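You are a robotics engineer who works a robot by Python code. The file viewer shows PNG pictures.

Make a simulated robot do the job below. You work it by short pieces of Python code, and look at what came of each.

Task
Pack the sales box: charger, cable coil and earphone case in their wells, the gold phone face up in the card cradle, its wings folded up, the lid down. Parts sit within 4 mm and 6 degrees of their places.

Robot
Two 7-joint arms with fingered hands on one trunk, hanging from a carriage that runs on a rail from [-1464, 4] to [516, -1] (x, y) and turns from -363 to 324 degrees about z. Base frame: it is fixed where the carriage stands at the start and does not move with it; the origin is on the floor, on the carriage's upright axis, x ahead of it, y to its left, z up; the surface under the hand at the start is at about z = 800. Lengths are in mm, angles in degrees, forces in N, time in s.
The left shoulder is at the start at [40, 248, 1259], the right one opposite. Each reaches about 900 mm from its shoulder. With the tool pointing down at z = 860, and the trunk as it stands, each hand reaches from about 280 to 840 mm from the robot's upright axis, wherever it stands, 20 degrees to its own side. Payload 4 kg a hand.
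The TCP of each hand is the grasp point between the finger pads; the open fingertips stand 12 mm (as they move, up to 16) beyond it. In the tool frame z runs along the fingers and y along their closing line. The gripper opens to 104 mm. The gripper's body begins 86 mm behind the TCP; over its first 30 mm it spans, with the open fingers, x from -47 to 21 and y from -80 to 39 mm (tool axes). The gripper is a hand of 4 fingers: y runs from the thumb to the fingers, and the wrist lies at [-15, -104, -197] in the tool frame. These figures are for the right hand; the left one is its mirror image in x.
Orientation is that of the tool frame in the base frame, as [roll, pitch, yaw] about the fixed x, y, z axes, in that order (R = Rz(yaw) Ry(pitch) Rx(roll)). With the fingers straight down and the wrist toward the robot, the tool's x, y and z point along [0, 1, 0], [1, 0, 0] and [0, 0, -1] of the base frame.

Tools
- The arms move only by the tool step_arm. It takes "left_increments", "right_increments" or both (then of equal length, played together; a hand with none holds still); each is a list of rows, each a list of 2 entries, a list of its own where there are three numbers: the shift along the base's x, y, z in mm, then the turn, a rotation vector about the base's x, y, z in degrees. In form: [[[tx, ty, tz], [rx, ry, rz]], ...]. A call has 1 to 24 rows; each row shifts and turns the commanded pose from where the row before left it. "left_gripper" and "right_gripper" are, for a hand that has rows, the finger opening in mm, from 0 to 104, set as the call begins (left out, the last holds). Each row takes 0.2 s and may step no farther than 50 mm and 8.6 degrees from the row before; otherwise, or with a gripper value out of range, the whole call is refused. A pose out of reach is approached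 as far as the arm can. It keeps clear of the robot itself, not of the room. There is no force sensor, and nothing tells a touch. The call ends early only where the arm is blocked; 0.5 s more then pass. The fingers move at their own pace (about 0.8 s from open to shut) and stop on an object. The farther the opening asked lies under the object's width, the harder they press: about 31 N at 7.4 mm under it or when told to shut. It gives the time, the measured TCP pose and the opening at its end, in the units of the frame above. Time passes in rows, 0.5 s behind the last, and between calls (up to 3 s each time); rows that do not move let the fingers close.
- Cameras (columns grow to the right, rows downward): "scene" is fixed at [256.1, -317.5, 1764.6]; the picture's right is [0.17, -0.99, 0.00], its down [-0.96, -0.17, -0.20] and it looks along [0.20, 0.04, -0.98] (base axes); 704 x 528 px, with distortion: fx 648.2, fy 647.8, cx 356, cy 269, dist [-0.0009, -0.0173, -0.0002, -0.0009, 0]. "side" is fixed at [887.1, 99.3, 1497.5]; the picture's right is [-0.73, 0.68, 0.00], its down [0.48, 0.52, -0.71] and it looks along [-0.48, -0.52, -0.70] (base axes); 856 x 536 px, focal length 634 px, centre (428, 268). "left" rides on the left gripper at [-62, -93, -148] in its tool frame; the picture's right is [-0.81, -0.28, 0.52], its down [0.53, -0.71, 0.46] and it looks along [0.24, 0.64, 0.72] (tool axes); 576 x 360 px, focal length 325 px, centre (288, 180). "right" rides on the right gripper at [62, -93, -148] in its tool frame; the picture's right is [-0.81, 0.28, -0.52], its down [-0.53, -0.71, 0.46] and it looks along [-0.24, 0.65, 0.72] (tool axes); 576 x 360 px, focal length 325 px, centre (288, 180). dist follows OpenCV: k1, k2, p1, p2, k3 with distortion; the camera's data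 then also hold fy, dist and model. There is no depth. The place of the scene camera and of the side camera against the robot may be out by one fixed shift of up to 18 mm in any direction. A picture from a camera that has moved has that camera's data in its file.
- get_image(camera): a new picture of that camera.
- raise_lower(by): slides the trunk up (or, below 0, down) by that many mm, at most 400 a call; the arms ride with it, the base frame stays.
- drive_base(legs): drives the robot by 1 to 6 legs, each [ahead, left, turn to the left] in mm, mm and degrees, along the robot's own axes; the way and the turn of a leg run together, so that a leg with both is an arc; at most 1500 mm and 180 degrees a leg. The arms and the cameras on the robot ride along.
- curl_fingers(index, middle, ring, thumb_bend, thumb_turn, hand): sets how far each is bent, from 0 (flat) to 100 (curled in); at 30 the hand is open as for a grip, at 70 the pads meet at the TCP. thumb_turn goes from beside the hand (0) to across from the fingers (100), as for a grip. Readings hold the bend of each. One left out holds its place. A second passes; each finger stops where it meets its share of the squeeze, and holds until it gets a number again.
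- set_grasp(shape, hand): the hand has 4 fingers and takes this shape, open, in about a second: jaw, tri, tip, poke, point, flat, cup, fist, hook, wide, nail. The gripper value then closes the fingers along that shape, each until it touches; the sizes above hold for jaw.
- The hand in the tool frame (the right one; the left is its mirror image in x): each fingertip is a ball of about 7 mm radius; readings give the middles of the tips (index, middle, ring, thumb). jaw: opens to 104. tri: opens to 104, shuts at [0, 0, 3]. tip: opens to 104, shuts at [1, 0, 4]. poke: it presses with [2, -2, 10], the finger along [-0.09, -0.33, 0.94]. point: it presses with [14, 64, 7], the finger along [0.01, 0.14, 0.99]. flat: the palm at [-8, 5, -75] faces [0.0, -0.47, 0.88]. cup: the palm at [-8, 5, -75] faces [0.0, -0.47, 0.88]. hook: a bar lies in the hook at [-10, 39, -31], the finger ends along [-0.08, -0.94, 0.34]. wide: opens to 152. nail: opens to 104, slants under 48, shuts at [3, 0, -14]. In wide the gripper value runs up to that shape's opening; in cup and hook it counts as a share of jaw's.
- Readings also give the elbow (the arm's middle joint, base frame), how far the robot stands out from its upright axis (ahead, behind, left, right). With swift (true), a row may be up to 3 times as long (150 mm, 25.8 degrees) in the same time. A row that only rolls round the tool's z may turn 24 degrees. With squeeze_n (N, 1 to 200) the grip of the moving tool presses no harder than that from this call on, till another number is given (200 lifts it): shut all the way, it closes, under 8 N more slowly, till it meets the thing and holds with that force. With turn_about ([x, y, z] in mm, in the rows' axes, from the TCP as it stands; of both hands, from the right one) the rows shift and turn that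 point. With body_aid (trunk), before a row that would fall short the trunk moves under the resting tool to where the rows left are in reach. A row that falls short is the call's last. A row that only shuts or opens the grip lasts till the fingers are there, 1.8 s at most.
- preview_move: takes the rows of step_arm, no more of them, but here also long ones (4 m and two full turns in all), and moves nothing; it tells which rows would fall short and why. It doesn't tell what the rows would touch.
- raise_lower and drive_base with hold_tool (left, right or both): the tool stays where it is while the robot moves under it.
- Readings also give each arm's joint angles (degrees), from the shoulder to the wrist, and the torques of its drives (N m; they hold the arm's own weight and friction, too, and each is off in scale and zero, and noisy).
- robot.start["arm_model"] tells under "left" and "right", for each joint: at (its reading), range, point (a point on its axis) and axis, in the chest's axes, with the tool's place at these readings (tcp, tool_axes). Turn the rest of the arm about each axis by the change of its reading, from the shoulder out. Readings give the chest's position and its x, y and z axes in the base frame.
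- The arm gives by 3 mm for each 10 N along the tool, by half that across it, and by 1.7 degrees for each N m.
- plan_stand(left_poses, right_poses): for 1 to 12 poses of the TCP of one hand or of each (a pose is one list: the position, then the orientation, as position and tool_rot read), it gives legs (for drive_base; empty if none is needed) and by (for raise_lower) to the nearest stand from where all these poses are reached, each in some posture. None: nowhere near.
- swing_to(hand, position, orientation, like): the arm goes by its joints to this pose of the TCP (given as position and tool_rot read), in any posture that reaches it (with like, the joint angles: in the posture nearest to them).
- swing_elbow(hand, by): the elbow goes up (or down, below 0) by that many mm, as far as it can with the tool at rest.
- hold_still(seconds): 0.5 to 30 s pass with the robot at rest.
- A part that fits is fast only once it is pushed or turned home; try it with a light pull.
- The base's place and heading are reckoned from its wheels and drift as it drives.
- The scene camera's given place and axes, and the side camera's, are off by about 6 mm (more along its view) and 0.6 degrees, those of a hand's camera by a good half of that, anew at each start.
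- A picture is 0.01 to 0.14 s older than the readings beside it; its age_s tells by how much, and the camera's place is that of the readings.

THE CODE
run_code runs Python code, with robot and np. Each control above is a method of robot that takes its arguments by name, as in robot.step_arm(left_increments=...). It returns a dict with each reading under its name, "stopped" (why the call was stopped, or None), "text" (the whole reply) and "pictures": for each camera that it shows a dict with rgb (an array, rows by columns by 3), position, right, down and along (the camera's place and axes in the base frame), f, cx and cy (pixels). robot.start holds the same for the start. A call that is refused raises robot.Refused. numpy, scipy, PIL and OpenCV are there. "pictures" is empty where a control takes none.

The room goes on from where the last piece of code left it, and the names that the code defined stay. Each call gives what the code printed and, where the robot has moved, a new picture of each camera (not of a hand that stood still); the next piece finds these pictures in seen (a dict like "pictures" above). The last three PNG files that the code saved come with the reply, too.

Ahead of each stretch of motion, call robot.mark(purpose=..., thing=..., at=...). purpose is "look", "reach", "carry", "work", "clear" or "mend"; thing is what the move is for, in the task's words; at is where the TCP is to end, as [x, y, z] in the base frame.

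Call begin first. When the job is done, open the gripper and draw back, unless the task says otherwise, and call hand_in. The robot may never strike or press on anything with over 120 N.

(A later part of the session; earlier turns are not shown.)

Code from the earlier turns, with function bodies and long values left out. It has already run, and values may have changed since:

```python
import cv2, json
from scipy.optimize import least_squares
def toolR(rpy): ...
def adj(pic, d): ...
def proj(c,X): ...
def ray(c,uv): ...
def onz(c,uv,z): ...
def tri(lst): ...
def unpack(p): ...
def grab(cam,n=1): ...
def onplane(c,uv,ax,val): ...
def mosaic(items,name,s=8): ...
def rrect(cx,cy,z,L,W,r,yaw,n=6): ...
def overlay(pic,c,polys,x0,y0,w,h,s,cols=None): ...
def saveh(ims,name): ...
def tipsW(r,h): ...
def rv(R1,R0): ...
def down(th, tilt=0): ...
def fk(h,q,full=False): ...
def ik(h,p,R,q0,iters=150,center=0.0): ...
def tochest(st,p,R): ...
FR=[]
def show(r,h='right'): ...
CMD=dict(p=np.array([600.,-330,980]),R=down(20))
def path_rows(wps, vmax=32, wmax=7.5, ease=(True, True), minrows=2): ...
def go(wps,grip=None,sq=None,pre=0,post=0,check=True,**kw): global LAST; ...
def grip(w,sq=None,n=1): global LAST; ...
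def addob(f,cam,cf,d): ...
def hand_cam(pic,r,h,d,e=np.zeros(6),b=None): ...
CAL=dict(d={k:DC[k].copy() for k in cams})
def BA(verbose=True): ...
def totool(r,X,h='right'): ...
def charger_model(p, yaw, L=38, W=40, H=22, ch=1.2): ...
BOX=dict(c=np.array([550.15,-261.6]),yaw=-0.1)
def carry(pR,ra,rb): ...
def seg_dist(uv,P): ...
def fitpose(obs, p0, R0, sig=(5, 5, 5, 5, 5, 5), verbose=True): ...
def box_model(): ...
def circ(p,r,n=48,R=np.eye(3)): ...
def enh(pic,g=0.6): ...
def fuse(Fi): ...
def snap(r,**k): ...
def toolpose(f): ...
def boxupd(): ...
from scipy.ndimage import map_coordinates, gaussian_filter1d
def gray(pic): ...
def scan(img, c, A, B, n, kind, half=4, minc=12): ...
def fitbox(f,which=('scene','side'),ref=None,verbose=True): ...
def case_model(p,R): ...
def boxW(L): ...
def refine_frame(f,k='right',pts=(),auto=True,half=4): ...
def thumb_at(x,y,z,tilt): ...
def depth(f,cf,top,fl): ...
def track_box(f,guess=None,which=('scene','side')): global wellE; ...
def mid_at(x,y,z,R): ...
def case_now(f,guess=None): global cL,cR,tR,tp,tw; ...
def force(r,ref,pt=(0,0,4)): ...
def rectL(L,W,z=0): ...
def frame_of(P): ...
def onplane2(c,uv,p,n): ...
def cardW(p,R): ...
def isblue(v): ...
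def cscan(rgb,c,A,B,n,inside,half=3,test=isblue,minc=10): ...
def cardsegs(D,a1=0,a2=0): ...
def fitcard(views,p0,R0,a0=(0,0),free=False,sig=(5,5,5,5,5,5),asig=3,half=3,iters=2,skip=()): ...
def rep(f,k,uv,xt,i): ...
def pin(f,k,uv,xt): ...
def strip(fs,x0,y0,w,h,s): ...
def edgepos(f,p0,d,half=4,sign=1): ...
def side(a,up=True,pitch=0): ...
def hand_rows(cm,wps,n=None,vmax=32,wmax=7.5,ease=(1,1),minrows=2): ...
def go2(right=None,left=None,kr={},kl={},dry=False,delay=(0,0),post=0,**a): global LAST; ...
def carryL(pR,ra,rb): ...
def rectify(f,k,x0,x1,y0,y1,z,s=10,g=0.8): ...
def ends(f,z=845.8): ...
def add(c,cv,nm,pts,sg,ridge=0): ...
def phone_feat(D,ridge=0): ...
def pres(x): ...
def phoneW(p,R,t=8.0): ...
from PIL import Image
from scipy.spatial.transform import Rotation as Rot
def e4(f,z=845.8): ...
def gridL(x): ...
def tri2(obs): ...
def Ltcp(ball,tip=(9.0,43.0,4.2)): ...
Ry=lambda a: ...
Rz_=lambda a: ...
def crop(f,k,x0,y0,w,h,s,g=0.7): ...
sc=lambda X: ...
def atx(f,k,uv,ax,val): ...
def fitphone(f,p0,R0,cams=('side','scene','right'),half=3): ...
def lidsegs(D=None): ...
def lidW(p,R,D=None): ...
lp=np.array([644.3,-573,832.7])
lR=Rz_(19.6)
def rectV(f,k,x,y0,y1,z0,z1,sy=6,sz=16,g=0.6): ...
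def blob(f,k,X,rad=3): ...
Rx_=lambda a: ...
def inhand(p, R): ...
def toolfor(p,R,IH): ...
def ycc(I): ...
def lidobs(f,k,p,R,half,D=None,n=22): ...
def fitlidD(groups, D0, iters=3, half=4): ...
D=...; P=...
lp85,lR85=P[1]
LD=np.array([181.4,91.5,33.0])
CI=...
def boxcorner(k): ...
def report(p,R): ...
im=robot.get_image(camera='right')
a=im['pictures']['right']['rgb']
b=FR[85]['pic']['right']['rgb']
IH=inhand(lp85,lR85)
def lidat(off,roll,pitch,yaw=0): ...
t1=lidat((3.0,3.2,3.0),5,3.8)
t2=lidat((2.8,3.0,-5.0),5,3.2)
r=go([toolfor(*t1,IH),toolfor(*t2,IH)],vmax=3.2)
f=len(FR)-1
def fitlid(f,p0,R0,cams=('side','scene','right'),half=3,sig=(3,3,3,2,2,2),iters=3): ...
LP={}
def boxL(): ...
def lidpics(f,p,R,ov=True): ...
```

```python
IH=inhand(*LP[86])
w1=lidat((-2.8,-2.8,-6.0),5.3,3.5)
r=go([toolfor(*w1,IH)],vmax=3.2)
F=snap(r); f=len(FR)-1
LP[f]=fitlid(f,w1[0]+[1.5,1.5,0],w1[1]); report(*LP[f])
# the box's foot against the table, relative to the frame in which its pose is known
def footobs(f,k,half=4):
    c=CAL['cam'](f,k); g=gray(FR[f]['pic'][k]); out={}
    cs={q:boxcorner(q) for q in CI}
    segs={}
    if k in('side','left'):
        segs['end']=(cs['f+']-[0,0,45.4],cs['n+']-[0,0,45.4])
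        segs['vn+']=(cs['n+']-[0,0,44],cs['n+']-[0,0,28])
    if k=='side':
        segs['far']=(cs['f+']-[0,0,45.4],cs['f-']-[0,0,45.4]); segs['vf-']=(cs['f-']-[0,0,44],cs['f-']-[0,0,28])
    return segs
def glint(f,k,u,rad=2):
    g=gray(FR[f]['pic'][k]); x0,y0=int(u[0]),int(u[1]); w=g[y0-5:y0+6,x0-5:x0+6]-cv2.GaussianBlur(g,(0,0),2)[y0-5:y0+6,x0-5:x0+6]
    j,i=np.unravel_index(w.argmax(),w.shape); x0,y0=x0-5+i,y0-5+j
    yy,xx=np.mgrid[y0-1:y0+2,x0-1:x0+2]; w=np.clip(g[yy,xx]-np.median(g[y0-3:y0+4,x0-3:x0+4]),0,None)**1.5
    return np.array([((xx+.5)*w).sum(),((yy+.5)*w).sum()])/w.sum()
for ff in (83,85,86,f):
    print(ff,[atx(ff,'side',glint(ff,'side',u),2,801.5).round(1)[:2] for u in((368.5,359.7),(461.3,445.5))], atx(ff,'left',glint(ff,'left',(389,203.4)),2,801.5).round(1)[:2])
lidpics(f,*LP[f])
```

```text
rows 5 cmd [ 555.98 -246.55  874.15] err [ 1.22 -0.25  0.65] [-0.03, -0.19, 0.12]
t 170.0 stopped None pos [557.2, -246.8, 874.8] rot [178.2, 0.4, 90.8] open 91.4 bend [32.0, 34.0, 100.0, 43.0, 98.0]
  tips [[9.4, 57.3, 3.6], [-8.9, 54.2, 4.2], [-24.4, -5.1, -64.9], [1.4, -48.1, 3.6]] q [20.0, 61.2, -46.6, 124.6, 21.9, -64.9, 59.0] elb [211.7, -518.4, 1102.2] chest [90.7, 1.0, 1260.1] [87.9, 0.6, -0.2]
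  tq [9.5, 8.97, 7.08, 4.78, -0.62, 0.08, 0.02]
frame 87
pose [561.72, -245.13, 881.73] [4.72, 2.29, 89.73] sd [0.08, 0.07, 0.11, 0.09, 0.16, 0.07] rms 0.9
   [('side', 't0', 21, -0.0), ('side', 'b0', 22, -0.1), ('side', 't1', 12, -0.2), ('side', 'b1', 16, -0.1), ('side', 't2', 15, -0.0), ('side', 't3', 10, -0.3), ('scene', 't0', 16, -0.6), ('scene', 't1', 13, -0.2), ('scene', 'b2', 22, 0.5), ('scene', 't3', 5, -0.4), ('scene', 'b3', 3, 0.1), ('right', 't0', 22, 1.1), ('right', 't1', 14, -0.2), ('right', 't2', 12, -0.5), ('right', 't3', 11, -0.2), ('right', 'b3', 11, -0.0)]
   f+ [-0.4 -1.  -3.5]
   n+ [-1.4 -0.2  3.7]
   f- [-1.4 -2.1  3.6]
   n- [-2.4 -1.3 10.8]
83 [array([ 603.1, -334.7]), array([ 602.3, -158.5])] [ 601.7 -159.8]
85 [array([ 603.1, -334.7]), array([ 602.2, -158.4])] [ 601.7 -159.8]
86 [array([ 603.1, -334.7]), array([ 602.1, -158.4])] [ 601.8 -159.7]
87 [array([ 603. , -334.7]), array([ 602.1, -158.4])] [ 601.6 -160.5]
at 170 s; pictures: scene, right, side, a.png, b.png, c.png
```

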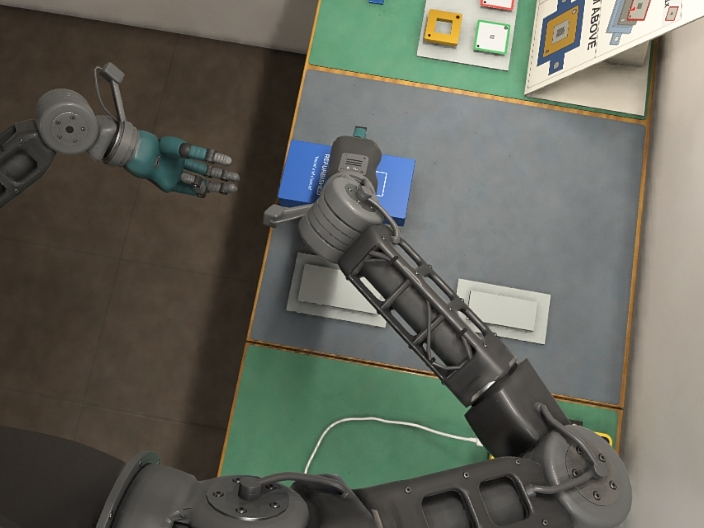

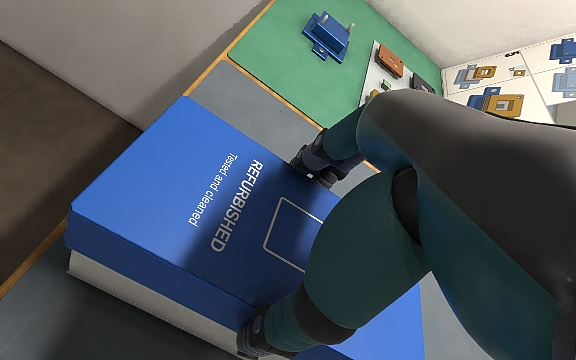

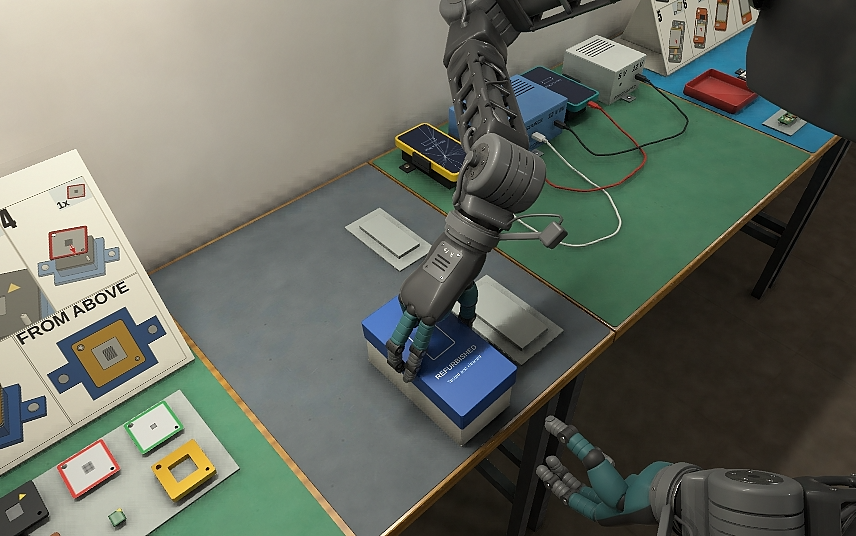

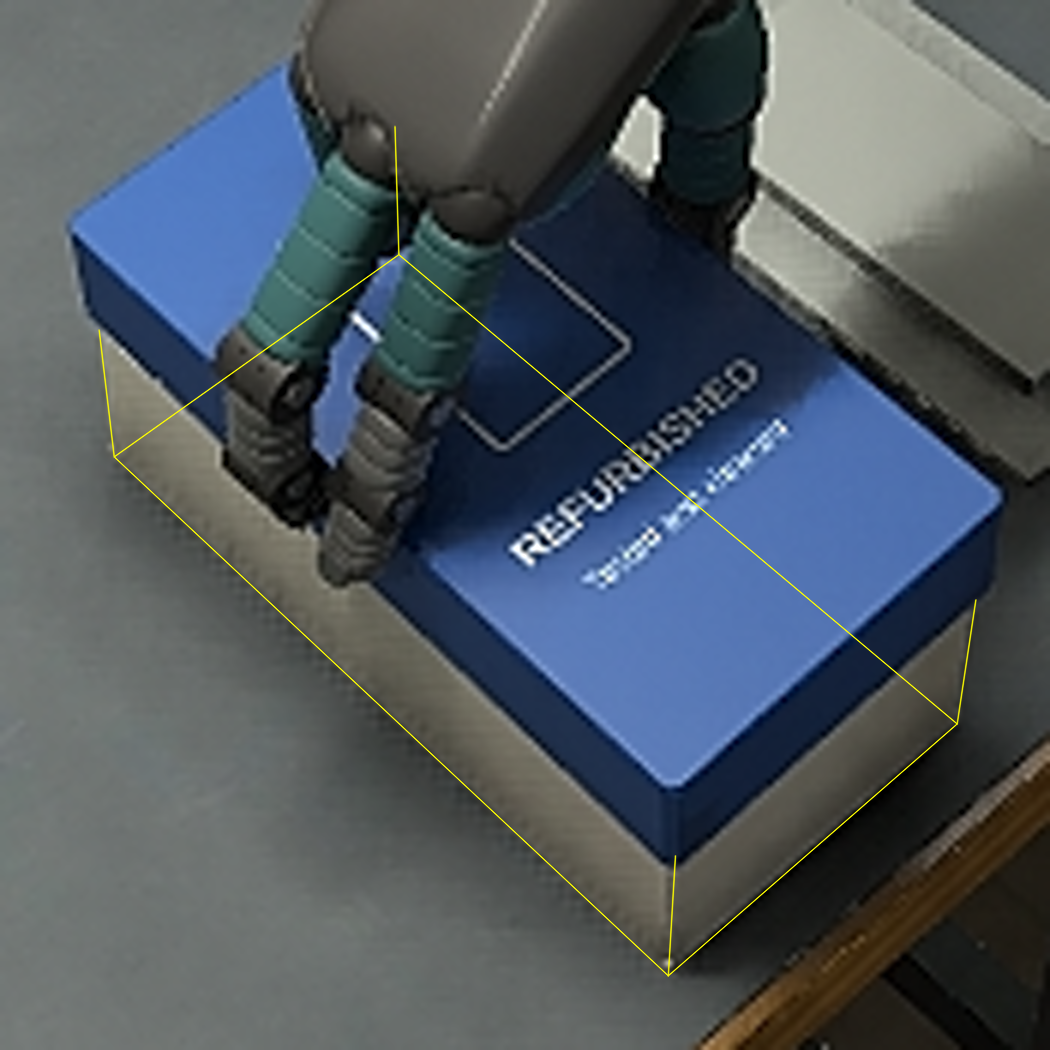

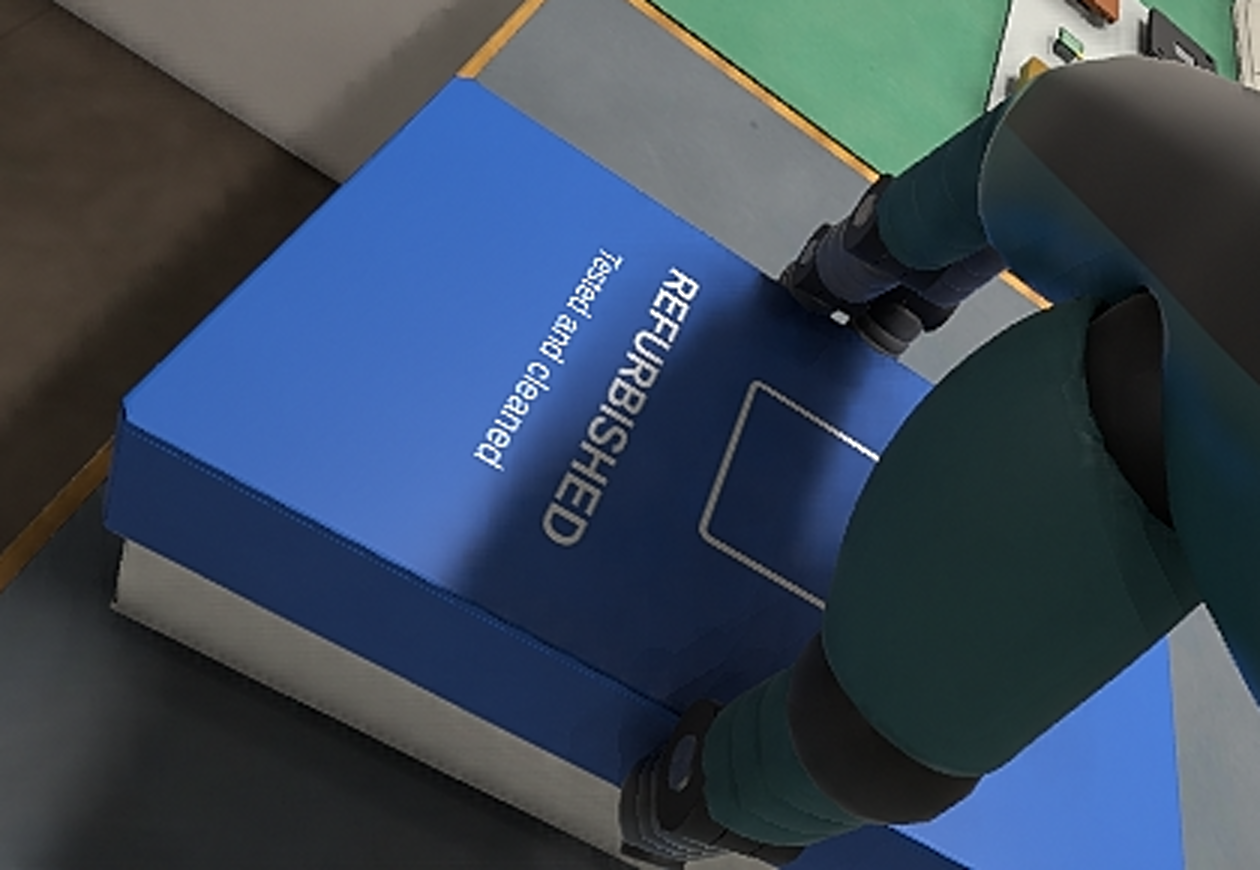

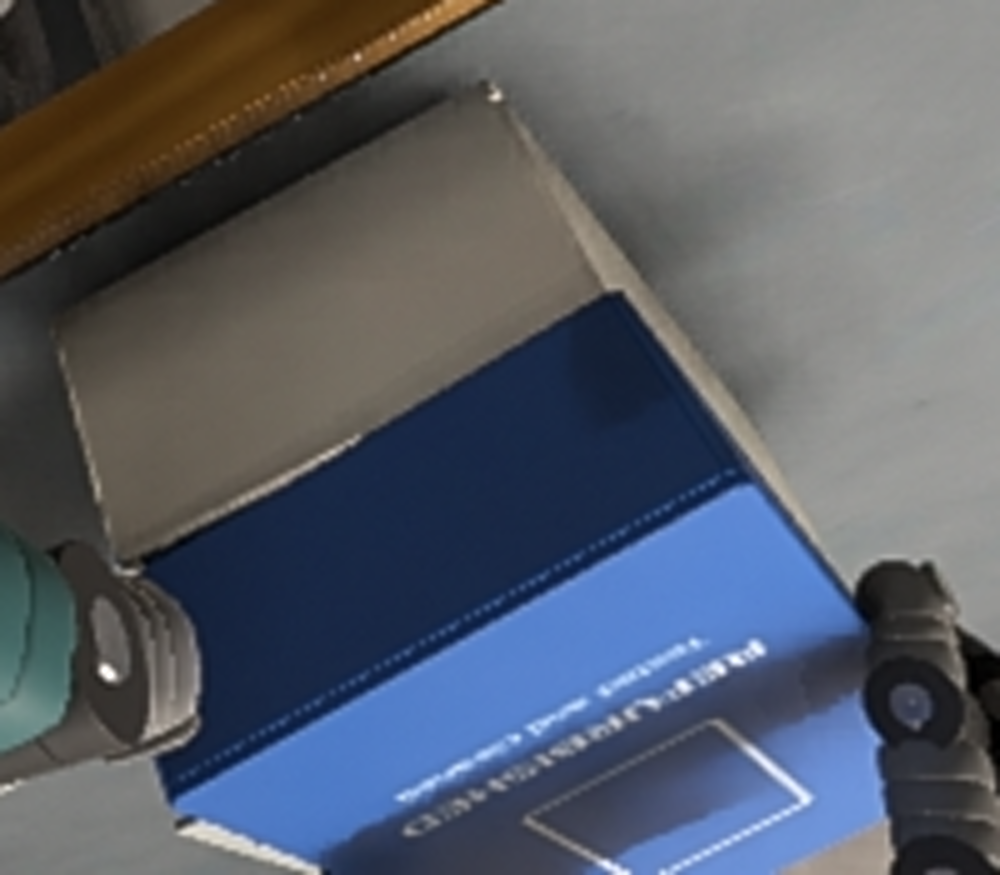

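```python
IH=inhand(*LP[87])
w2=lidat((-0.5,-1.1,-6.3),4.4,2.1,0.0); w3=lidat((-0.7,-1.3,-7.0),2.0,1.0,0.1); w4=lidat((-0.9,-1.5,-8.0),0,0,0.1)
r=go([toolfor(*w,IH) for w in(w2,w3,w4)],vmax=2.2,wmax=1.2)
F=snap(r); f=len(FR)-1
print(force(r,FR[86]['r']['right_joint torques']))
LP[f]=fitlid(f,w4[0]+[0.5,0.5,1],w4[1],half=4); report(*LP[f])
for ff in (f,):
    print(ff,[atx(ff,'side',glint(ff,'side',u),2,801.5).round(1)[:2] for u in((368.5,359.7),(461.3,445.5))], atx(ff,'left',glint(ff,'left',(389,203.4)),2,801.5).round(1)[:2])
lidpics(f,*LP[f])
```

```text
rows 8 cmd [ 553.92 -248.63  862.12] err [0.58 1.13 0.58] [-0.04, 0.27, 0.04]
t 171.7 stopped None pos [554.5, -247.5, 862.7] rot [173.9, -1.8, 91.3] open 91.4 bend [32.0, 34.0, 100.0, 43.0, 98.0]
  tips [[9.4, 57.3, 3.6], [-8.4, 54.3, 3.7], [-24.4, -5.1, -64.9], [-0.7, -48.1, 2.5]] q [15.2, 63.3, -46.0, 125.0, 15.3, -57.9, 63.9] elb [192.5, -526.5, 1106.8] chest [90.7, 0.8, 1260.1] [87.9, 0.6, -0.2]
  tq [8.59, 9.07, 6.44, 5.14, -0.55, 0.27, -0.03]
frame 88
(array([ 2.38,  0.84, -0.83]), array([0.62, 0.28, 0.73]))
pose [558.02, -247.31, 870.94] [0.51, -1.2, 90.79] sd [0.08, 0.06, 0.1, 0.08, 0.16, 0.07] rms 0.66
   [('side', 't0', 21, 0.1), ('side', 'b0', 22, 0.3), ('side', 't1', 15, -0.5), ('side', 'b1', 16, -0.2), ('side', 't2', 17, -0.6), ('side', 't3', 14, 0.0), ('scene', 't0', 22, -0.0), ('scene', 't1', 13, -0.3), ('scene', 't2', 22, 0.0), ('scene', 't3', 9, -0.2), ('scene', 'b3', 10, -0.1), ('right', 't0', 22, -0.7), ('right', 't1', 14, 0.4), ('right', 't2', 12, 0.4), ('right', 't3', 10, -1.2), ('right', 'b3', 11, -0.3)]
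   f+ [-3.1 -0.2 -5.8]
   n+ [-4.4 -1.3 -5. ]
   f- [-0.9 -1.3 -9.5]
   n- [-2.2 -2.5 -8.7]
88 [array([ 591.6, -336.7]), array([ 599.4, -159.5])] [ 598.9 -160.1]
at 172 s; pictures: scene, right, side, a.png, b.png, c.png
```

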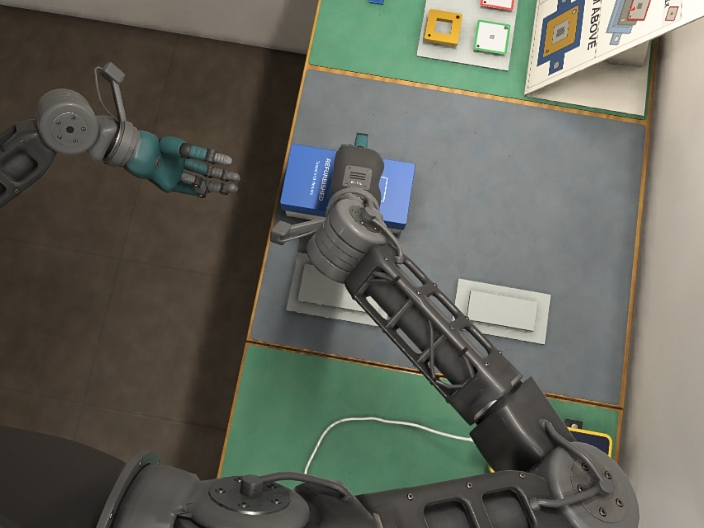

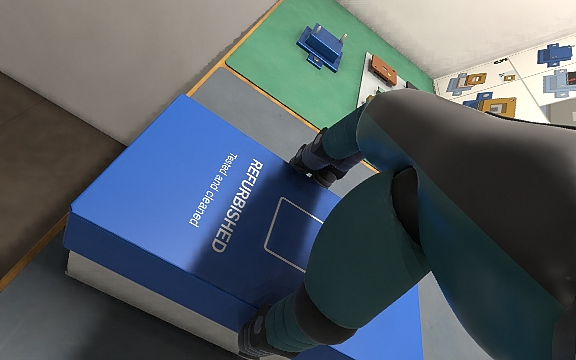

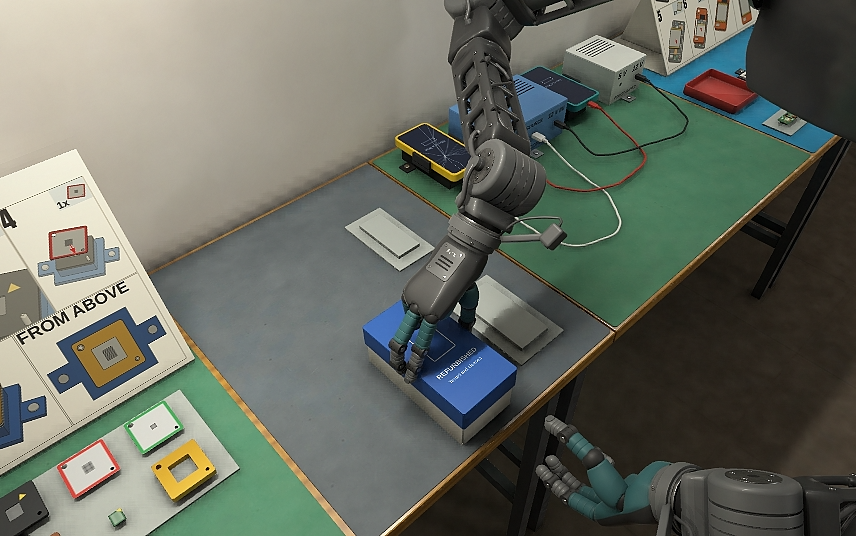

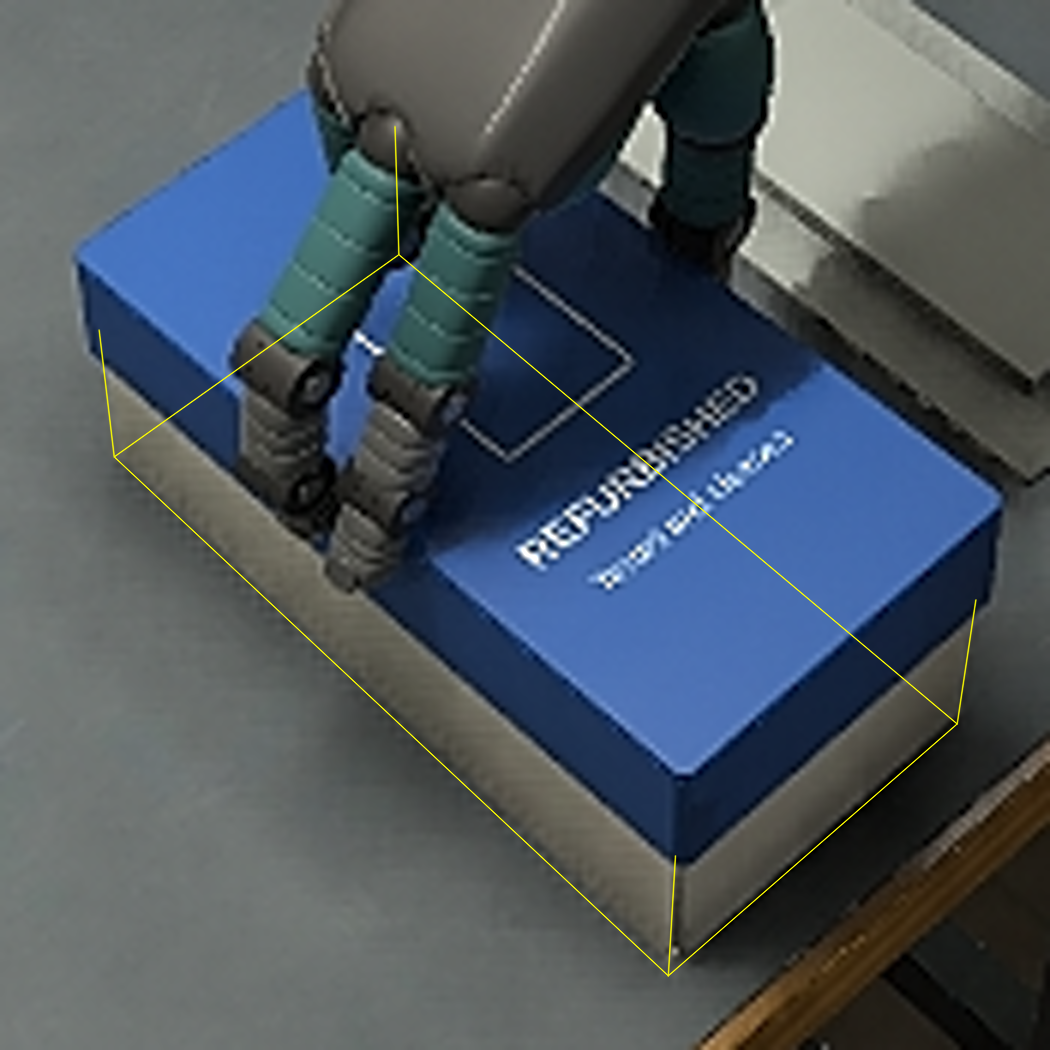

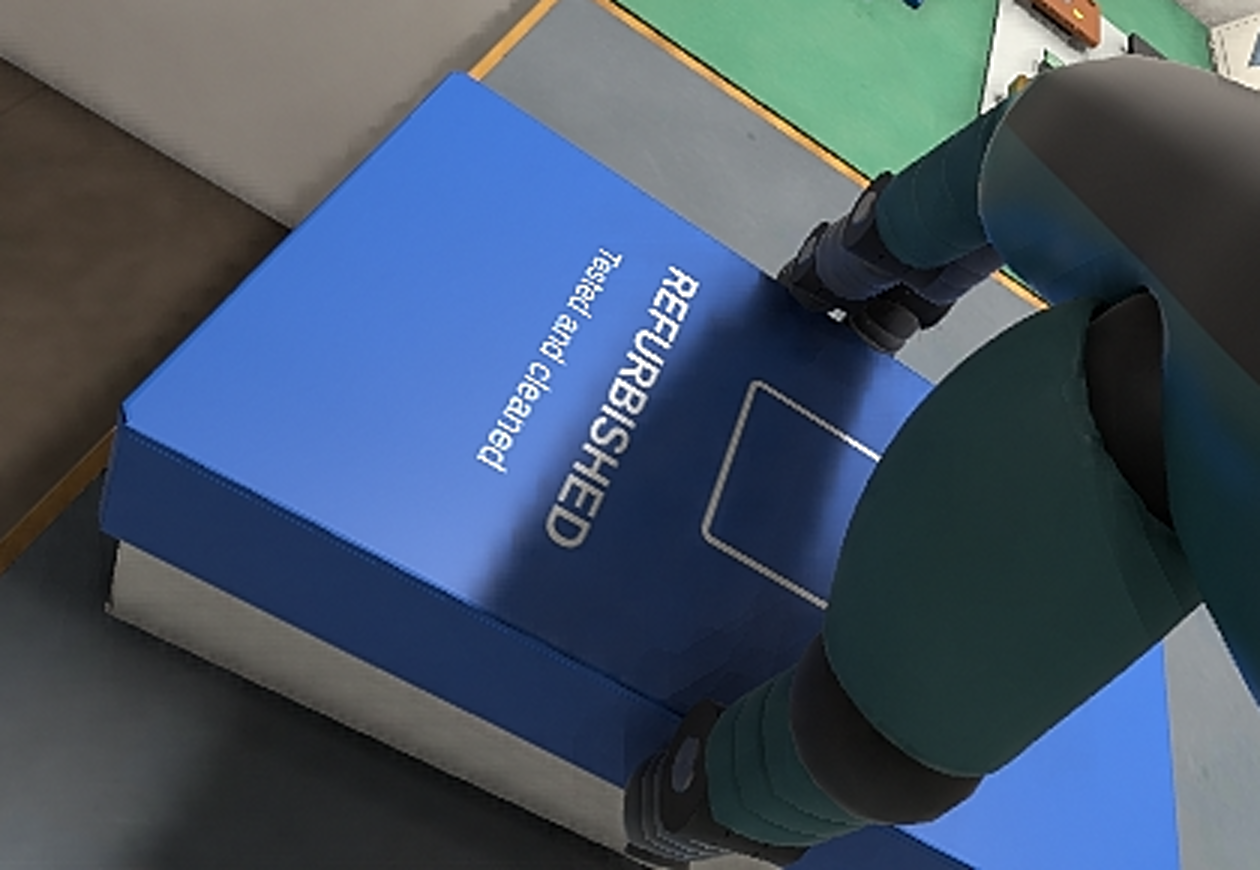

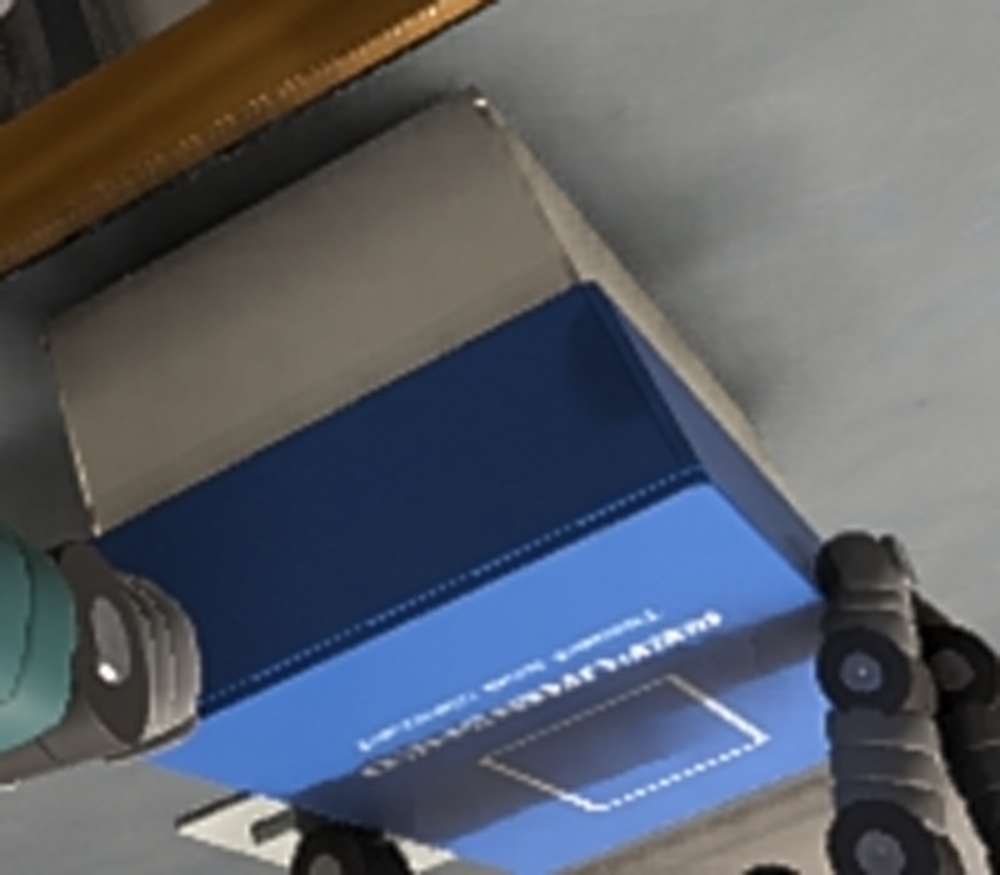

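```python
IH=inhand(*LP[88])
Rl=Rz_(90.75)
robot.mark(purpose='work',thing='lid',at=toolfor(np.array([558.0,-246.8,846.0]),Rl,IH)[0].round(1).tolist())
r=go([toolfor(np.array([558.0,-246.8,864.0]),Rl,IH),toolfor(np.array([557.7,-246.8,846.0]),Rl,IH)],vmax=4.0)
F=snap(r); f=len(FR)-1
print(force(r,FR[88]['r']['right_joint torques'])); print(tipsW(r,'right'))
LP[f]=fitlid(f,np.array([558.0,-246.8,848.0]),Rl,half=4)
lidpics(f,*LP[f],ov=False)
```

```text
rows 8 cmd [ 553.68 -248.3   837.18] err [1.72 0.3  3.42] [0.07, -0.03, -0.14]
t 173.5 stopped None pos [555.4, -248.0, 840.6] rot [173.1, -0.7, 91.1] open 91.3 bend [32.0, 34.0, 100.0, 43.0, 98.0]
  tips [[8.5, 56.2, 3.2], [-8.4, 54.3, 3.7], [-24.4, -5.1, -64.9], [-0.7, -48.1, 2.5]] q [13.6, 61.0, -47.1, 122.3, 10.4, -56.6, 64.6] elb [194.1, -521.1, 1094.9] chest [90.9, 0.8, 1260.2] [87.9, 0.5, -0.2]
  tq [7.39, 9.51, 5.24, 3.14, -0.34, -0.28, -0.15]
frame 89
(array([-0.6 ,  1.37,  4.59]), array([0.64, 0.27, 0.74]))
[[ 611.4  -238.47  844.28]
 [ 609.9  -255.39  843.35]
 [ 543.03 -273.42  904.11]
 [ 507.97 -249.51  832.33]]
pose [559.08, -247.14, 848.63] [-0.27, 0.31, 90.84] sd [0.08, 0.06, 0.1, 0.08, 0.16, 0.07] rms 0.81
   [('side', 't0', 21, 0.2), ('side', 'b0', 22, 0.1), ('side', 't1', 15, -0.6), ('side', 'b1', 17, -0.3), ('side', 't2', 17, -0.2), ('side', 't3', 14, 0.1), ('scene', 't0', 22, 0.1), ('scene', 't1', 14, -0.0), ('scene', 't2', 22, -0.0), ('scene', 't3', 10, -0.3), ('scene', 'b3', 11, -1.6), ('right', 't0', 22, -0.8), ('right', 't1', 15, -0.2), ('right', 't2', 11, -0.5), ('right', 't3', 11, -0.8), ('right', 'b3', 11, -0.5)]
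at 174 s; pictures: scene, right, side, a.png, b.png, c.png
```

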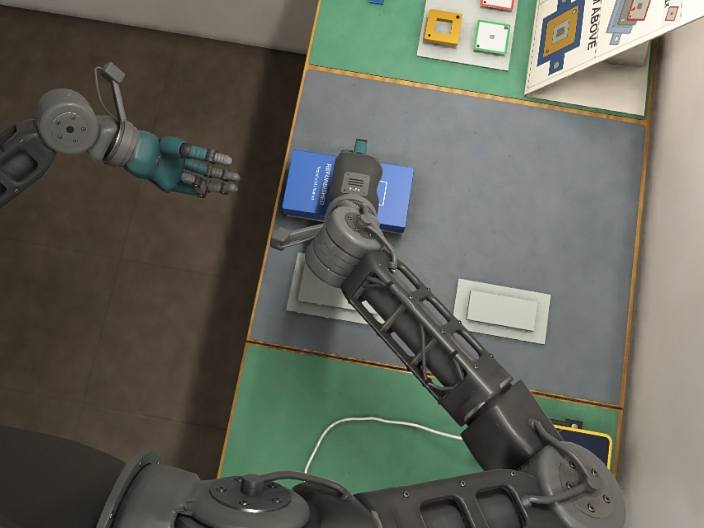

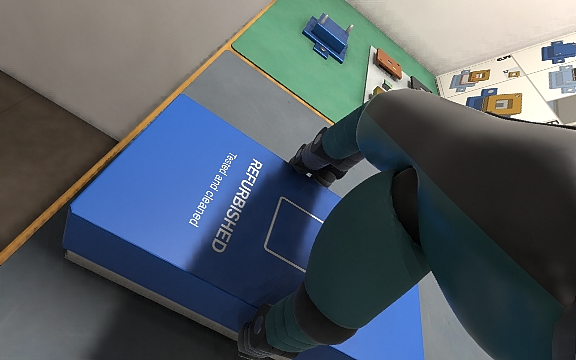

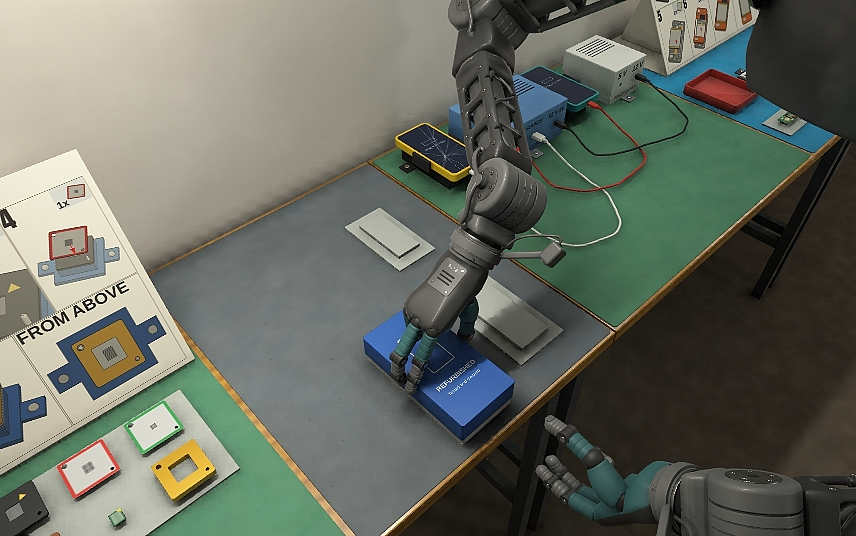

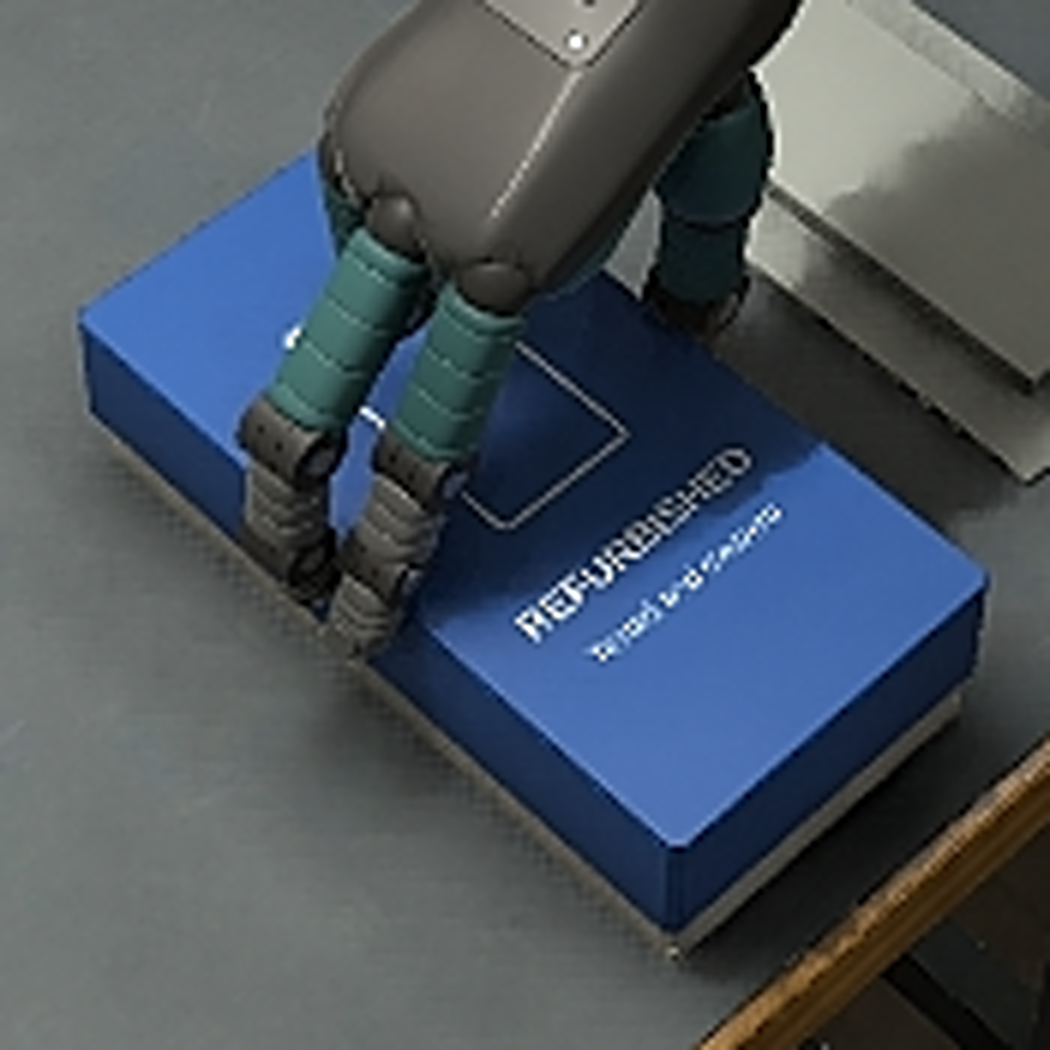

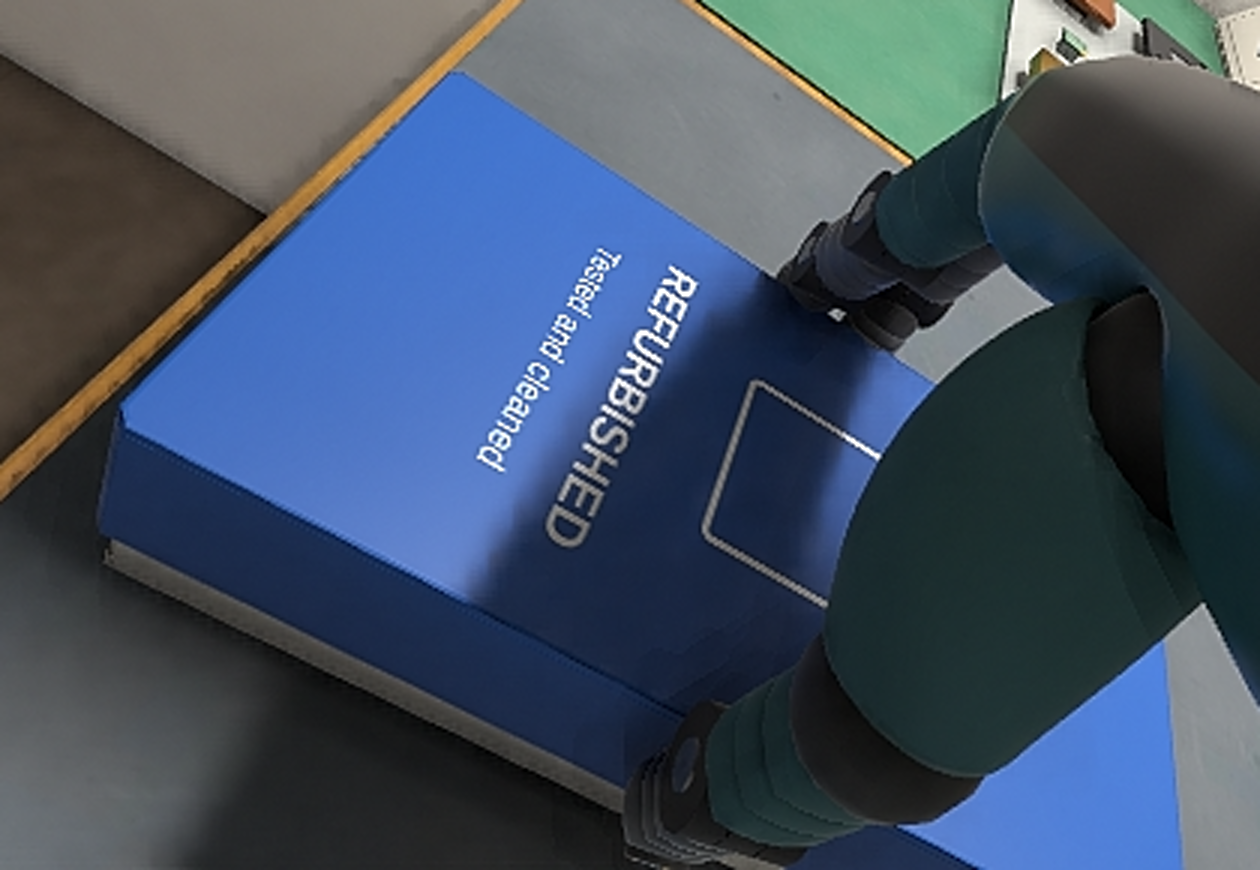

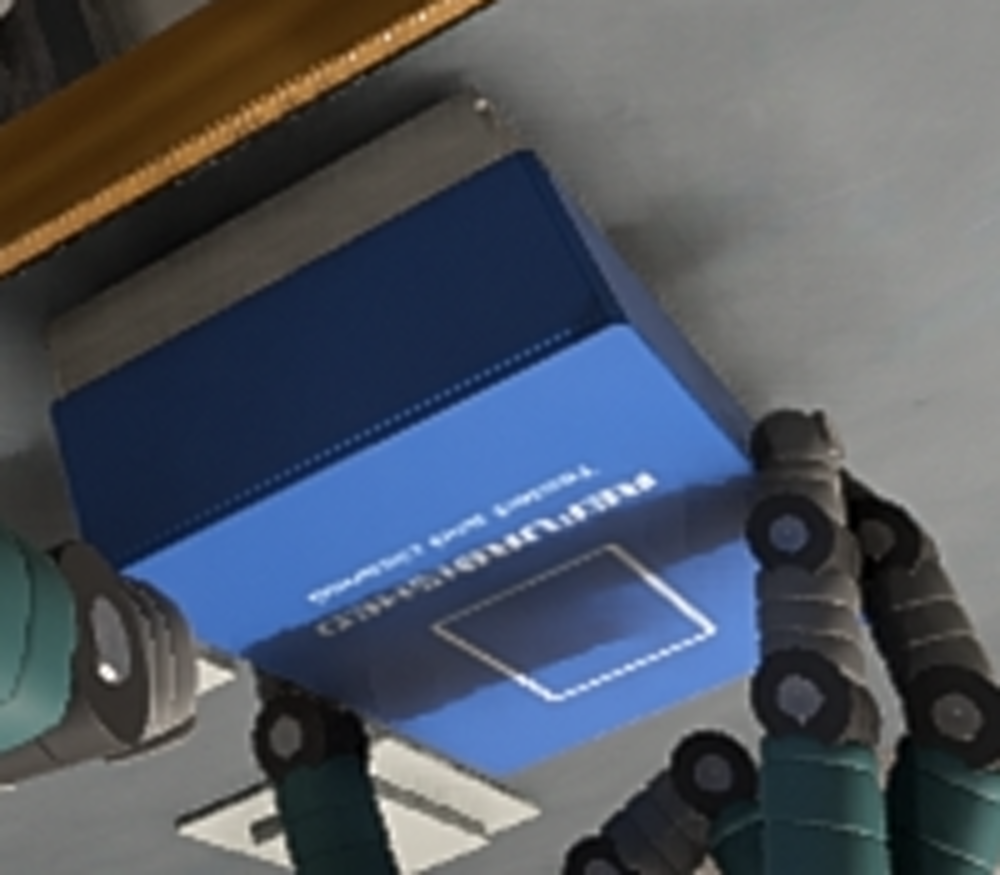

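```python
r=go([(CMD['p']+[-3.0,-0.3,-8.5],CMD['R'])],vmax=3.0,post=1)
F=snap(r); f=len(FR)-1
print(force(r,FR[88]['r']['right_joint torques'])); print(tipsW(r,'right'))
LP[f]=fitlid(f,np.array([558.5,-246.8,847.8]),Rl,half=3)
fitlid(f,np.array([558.5,-246.8,847.8]),Rl,cams=('side','scene'));fitlid(f-1,np.array([558.5,-246.8,847.8]),Rl,cams=('side','scene'))
saveh([crop(ff,'left',290,190,170,150,4,0.8) for ff in(f-1,f)],'a.png')
saveh([crop(ff,'side',350,310,175,145,4,0.8) for ff in(f-1,f)],'b.png')
```

```text
rows 6 cmd [ 550.68 -248.6   828.68] err [ 3.62  1.   10.02] [0.08, -0.43, 0.06]
t 174.8 stopped None pos [554.3, -247.6, 838.7] rot [172.7, -0.7, 91.3] open 91.3 bend [31.0, 34.0, 100.0, 44.0, 98.0]
  tips [[9.4, 57.9, 3.3], [-8.6, 54.5, 4.8], [-24.4, -5.1, -64.9], [-0.7, -48.1, 2.5]] q [13.1, 61.0, -47.1, 122.3, 9.7, -56.2, 64.9] elb [190.9, -521.2, 1090.9] chest [91.0, 0.9, 1258.6] [87.9, 0.5, -0.2]
  tq [1.62, 9.51, 0.91, 0.48, 0.62, -0.96, -0.18]
frame 90
(array([-0.25,  0.96, 15.48]), array([0.64, 0.27, 0.75]))
[[ 611.92 -236.94  842.9 ]
 [ 609.15 -254.98  840.76]
 [ 541.57 -273.07  902.12]
 [ 506.93 -249.27  830.1 ]]
pose [559.09, -247.66, 847.61] [-0.2, 0.14, 90.83] sd [0.08, 0.07, 0.1, 0.08, 0.16, 0.07] rms 0.89
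   [('side', 't0', 21, 0.2), ('side', 'b0', 20, 0.2), ('side', 't1', 15, -0.5), ('side', 'b1', 16, -0.2), ('side', 't2', 17, -0.4), ('side', 't3', 12, 0.1), ('scene', 't0', 22, -0.0), ('scene', 't1', 14, -0.2), ('scene', 't2', 22, 0.0), ('scene', 't3', 10, -0.2), ('scene', 'b3', 11, 0.0), ('right', 't0', 19, -1.1), ('right', 't1', 14, 0.2), ('right', 't2', 12, 0.2), ('right', 't3', 11, -0.9), ('right', 'b3', 11, -0.1)]
pose [559.27, -247.85, 847.64] [0.14, 0.24, 90.75] sd [0.1, 0.08, 0.17, 0.12, 0.25, 0.08] rms 0.61
   [('side', 't0', 21, -0.0), ('side', 'b0', 22, 0.0), ('side', 't1', 15, -0.2), ('side', 'b1', 16, -0.1), ('side', 't2', 17, -0.2), ('side', 't3', 12, -0.1), ('scene', 't0', 22, -0.1), ('scene', 't1', 14, -0.1), ('scene', 't2', 22, 0.1), ('scene', 't3', 10, -0.4), ('scene', 'b3', 11, -0.0)]
pose [559.19, -247.4, 848.23] [0.19, 0.28, 90.76] sd [0.1, 0.08, 0.17, 0.12, 0.24, 0.08] rms 0.71
   [('side', 't0', 21, 0.0), ('side', 'b0', 22, 0.1), ('side', 't1', 15, -0.2), ('side', 'b1', 16, -0.1), ('side', 't2', 17, -0.2), ('side', 't3', 14, -0.0), ('scene', 't0', 22, -0.2), ('scene', 't1', 14, -0.0), ('scene', 't2', 22, 0.1), ('scene', 't3', 10, -0.4), ('scene', 'b3', 11, -1.5)]
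at 175 s; pictures: scene, side, a.png, b.png
```

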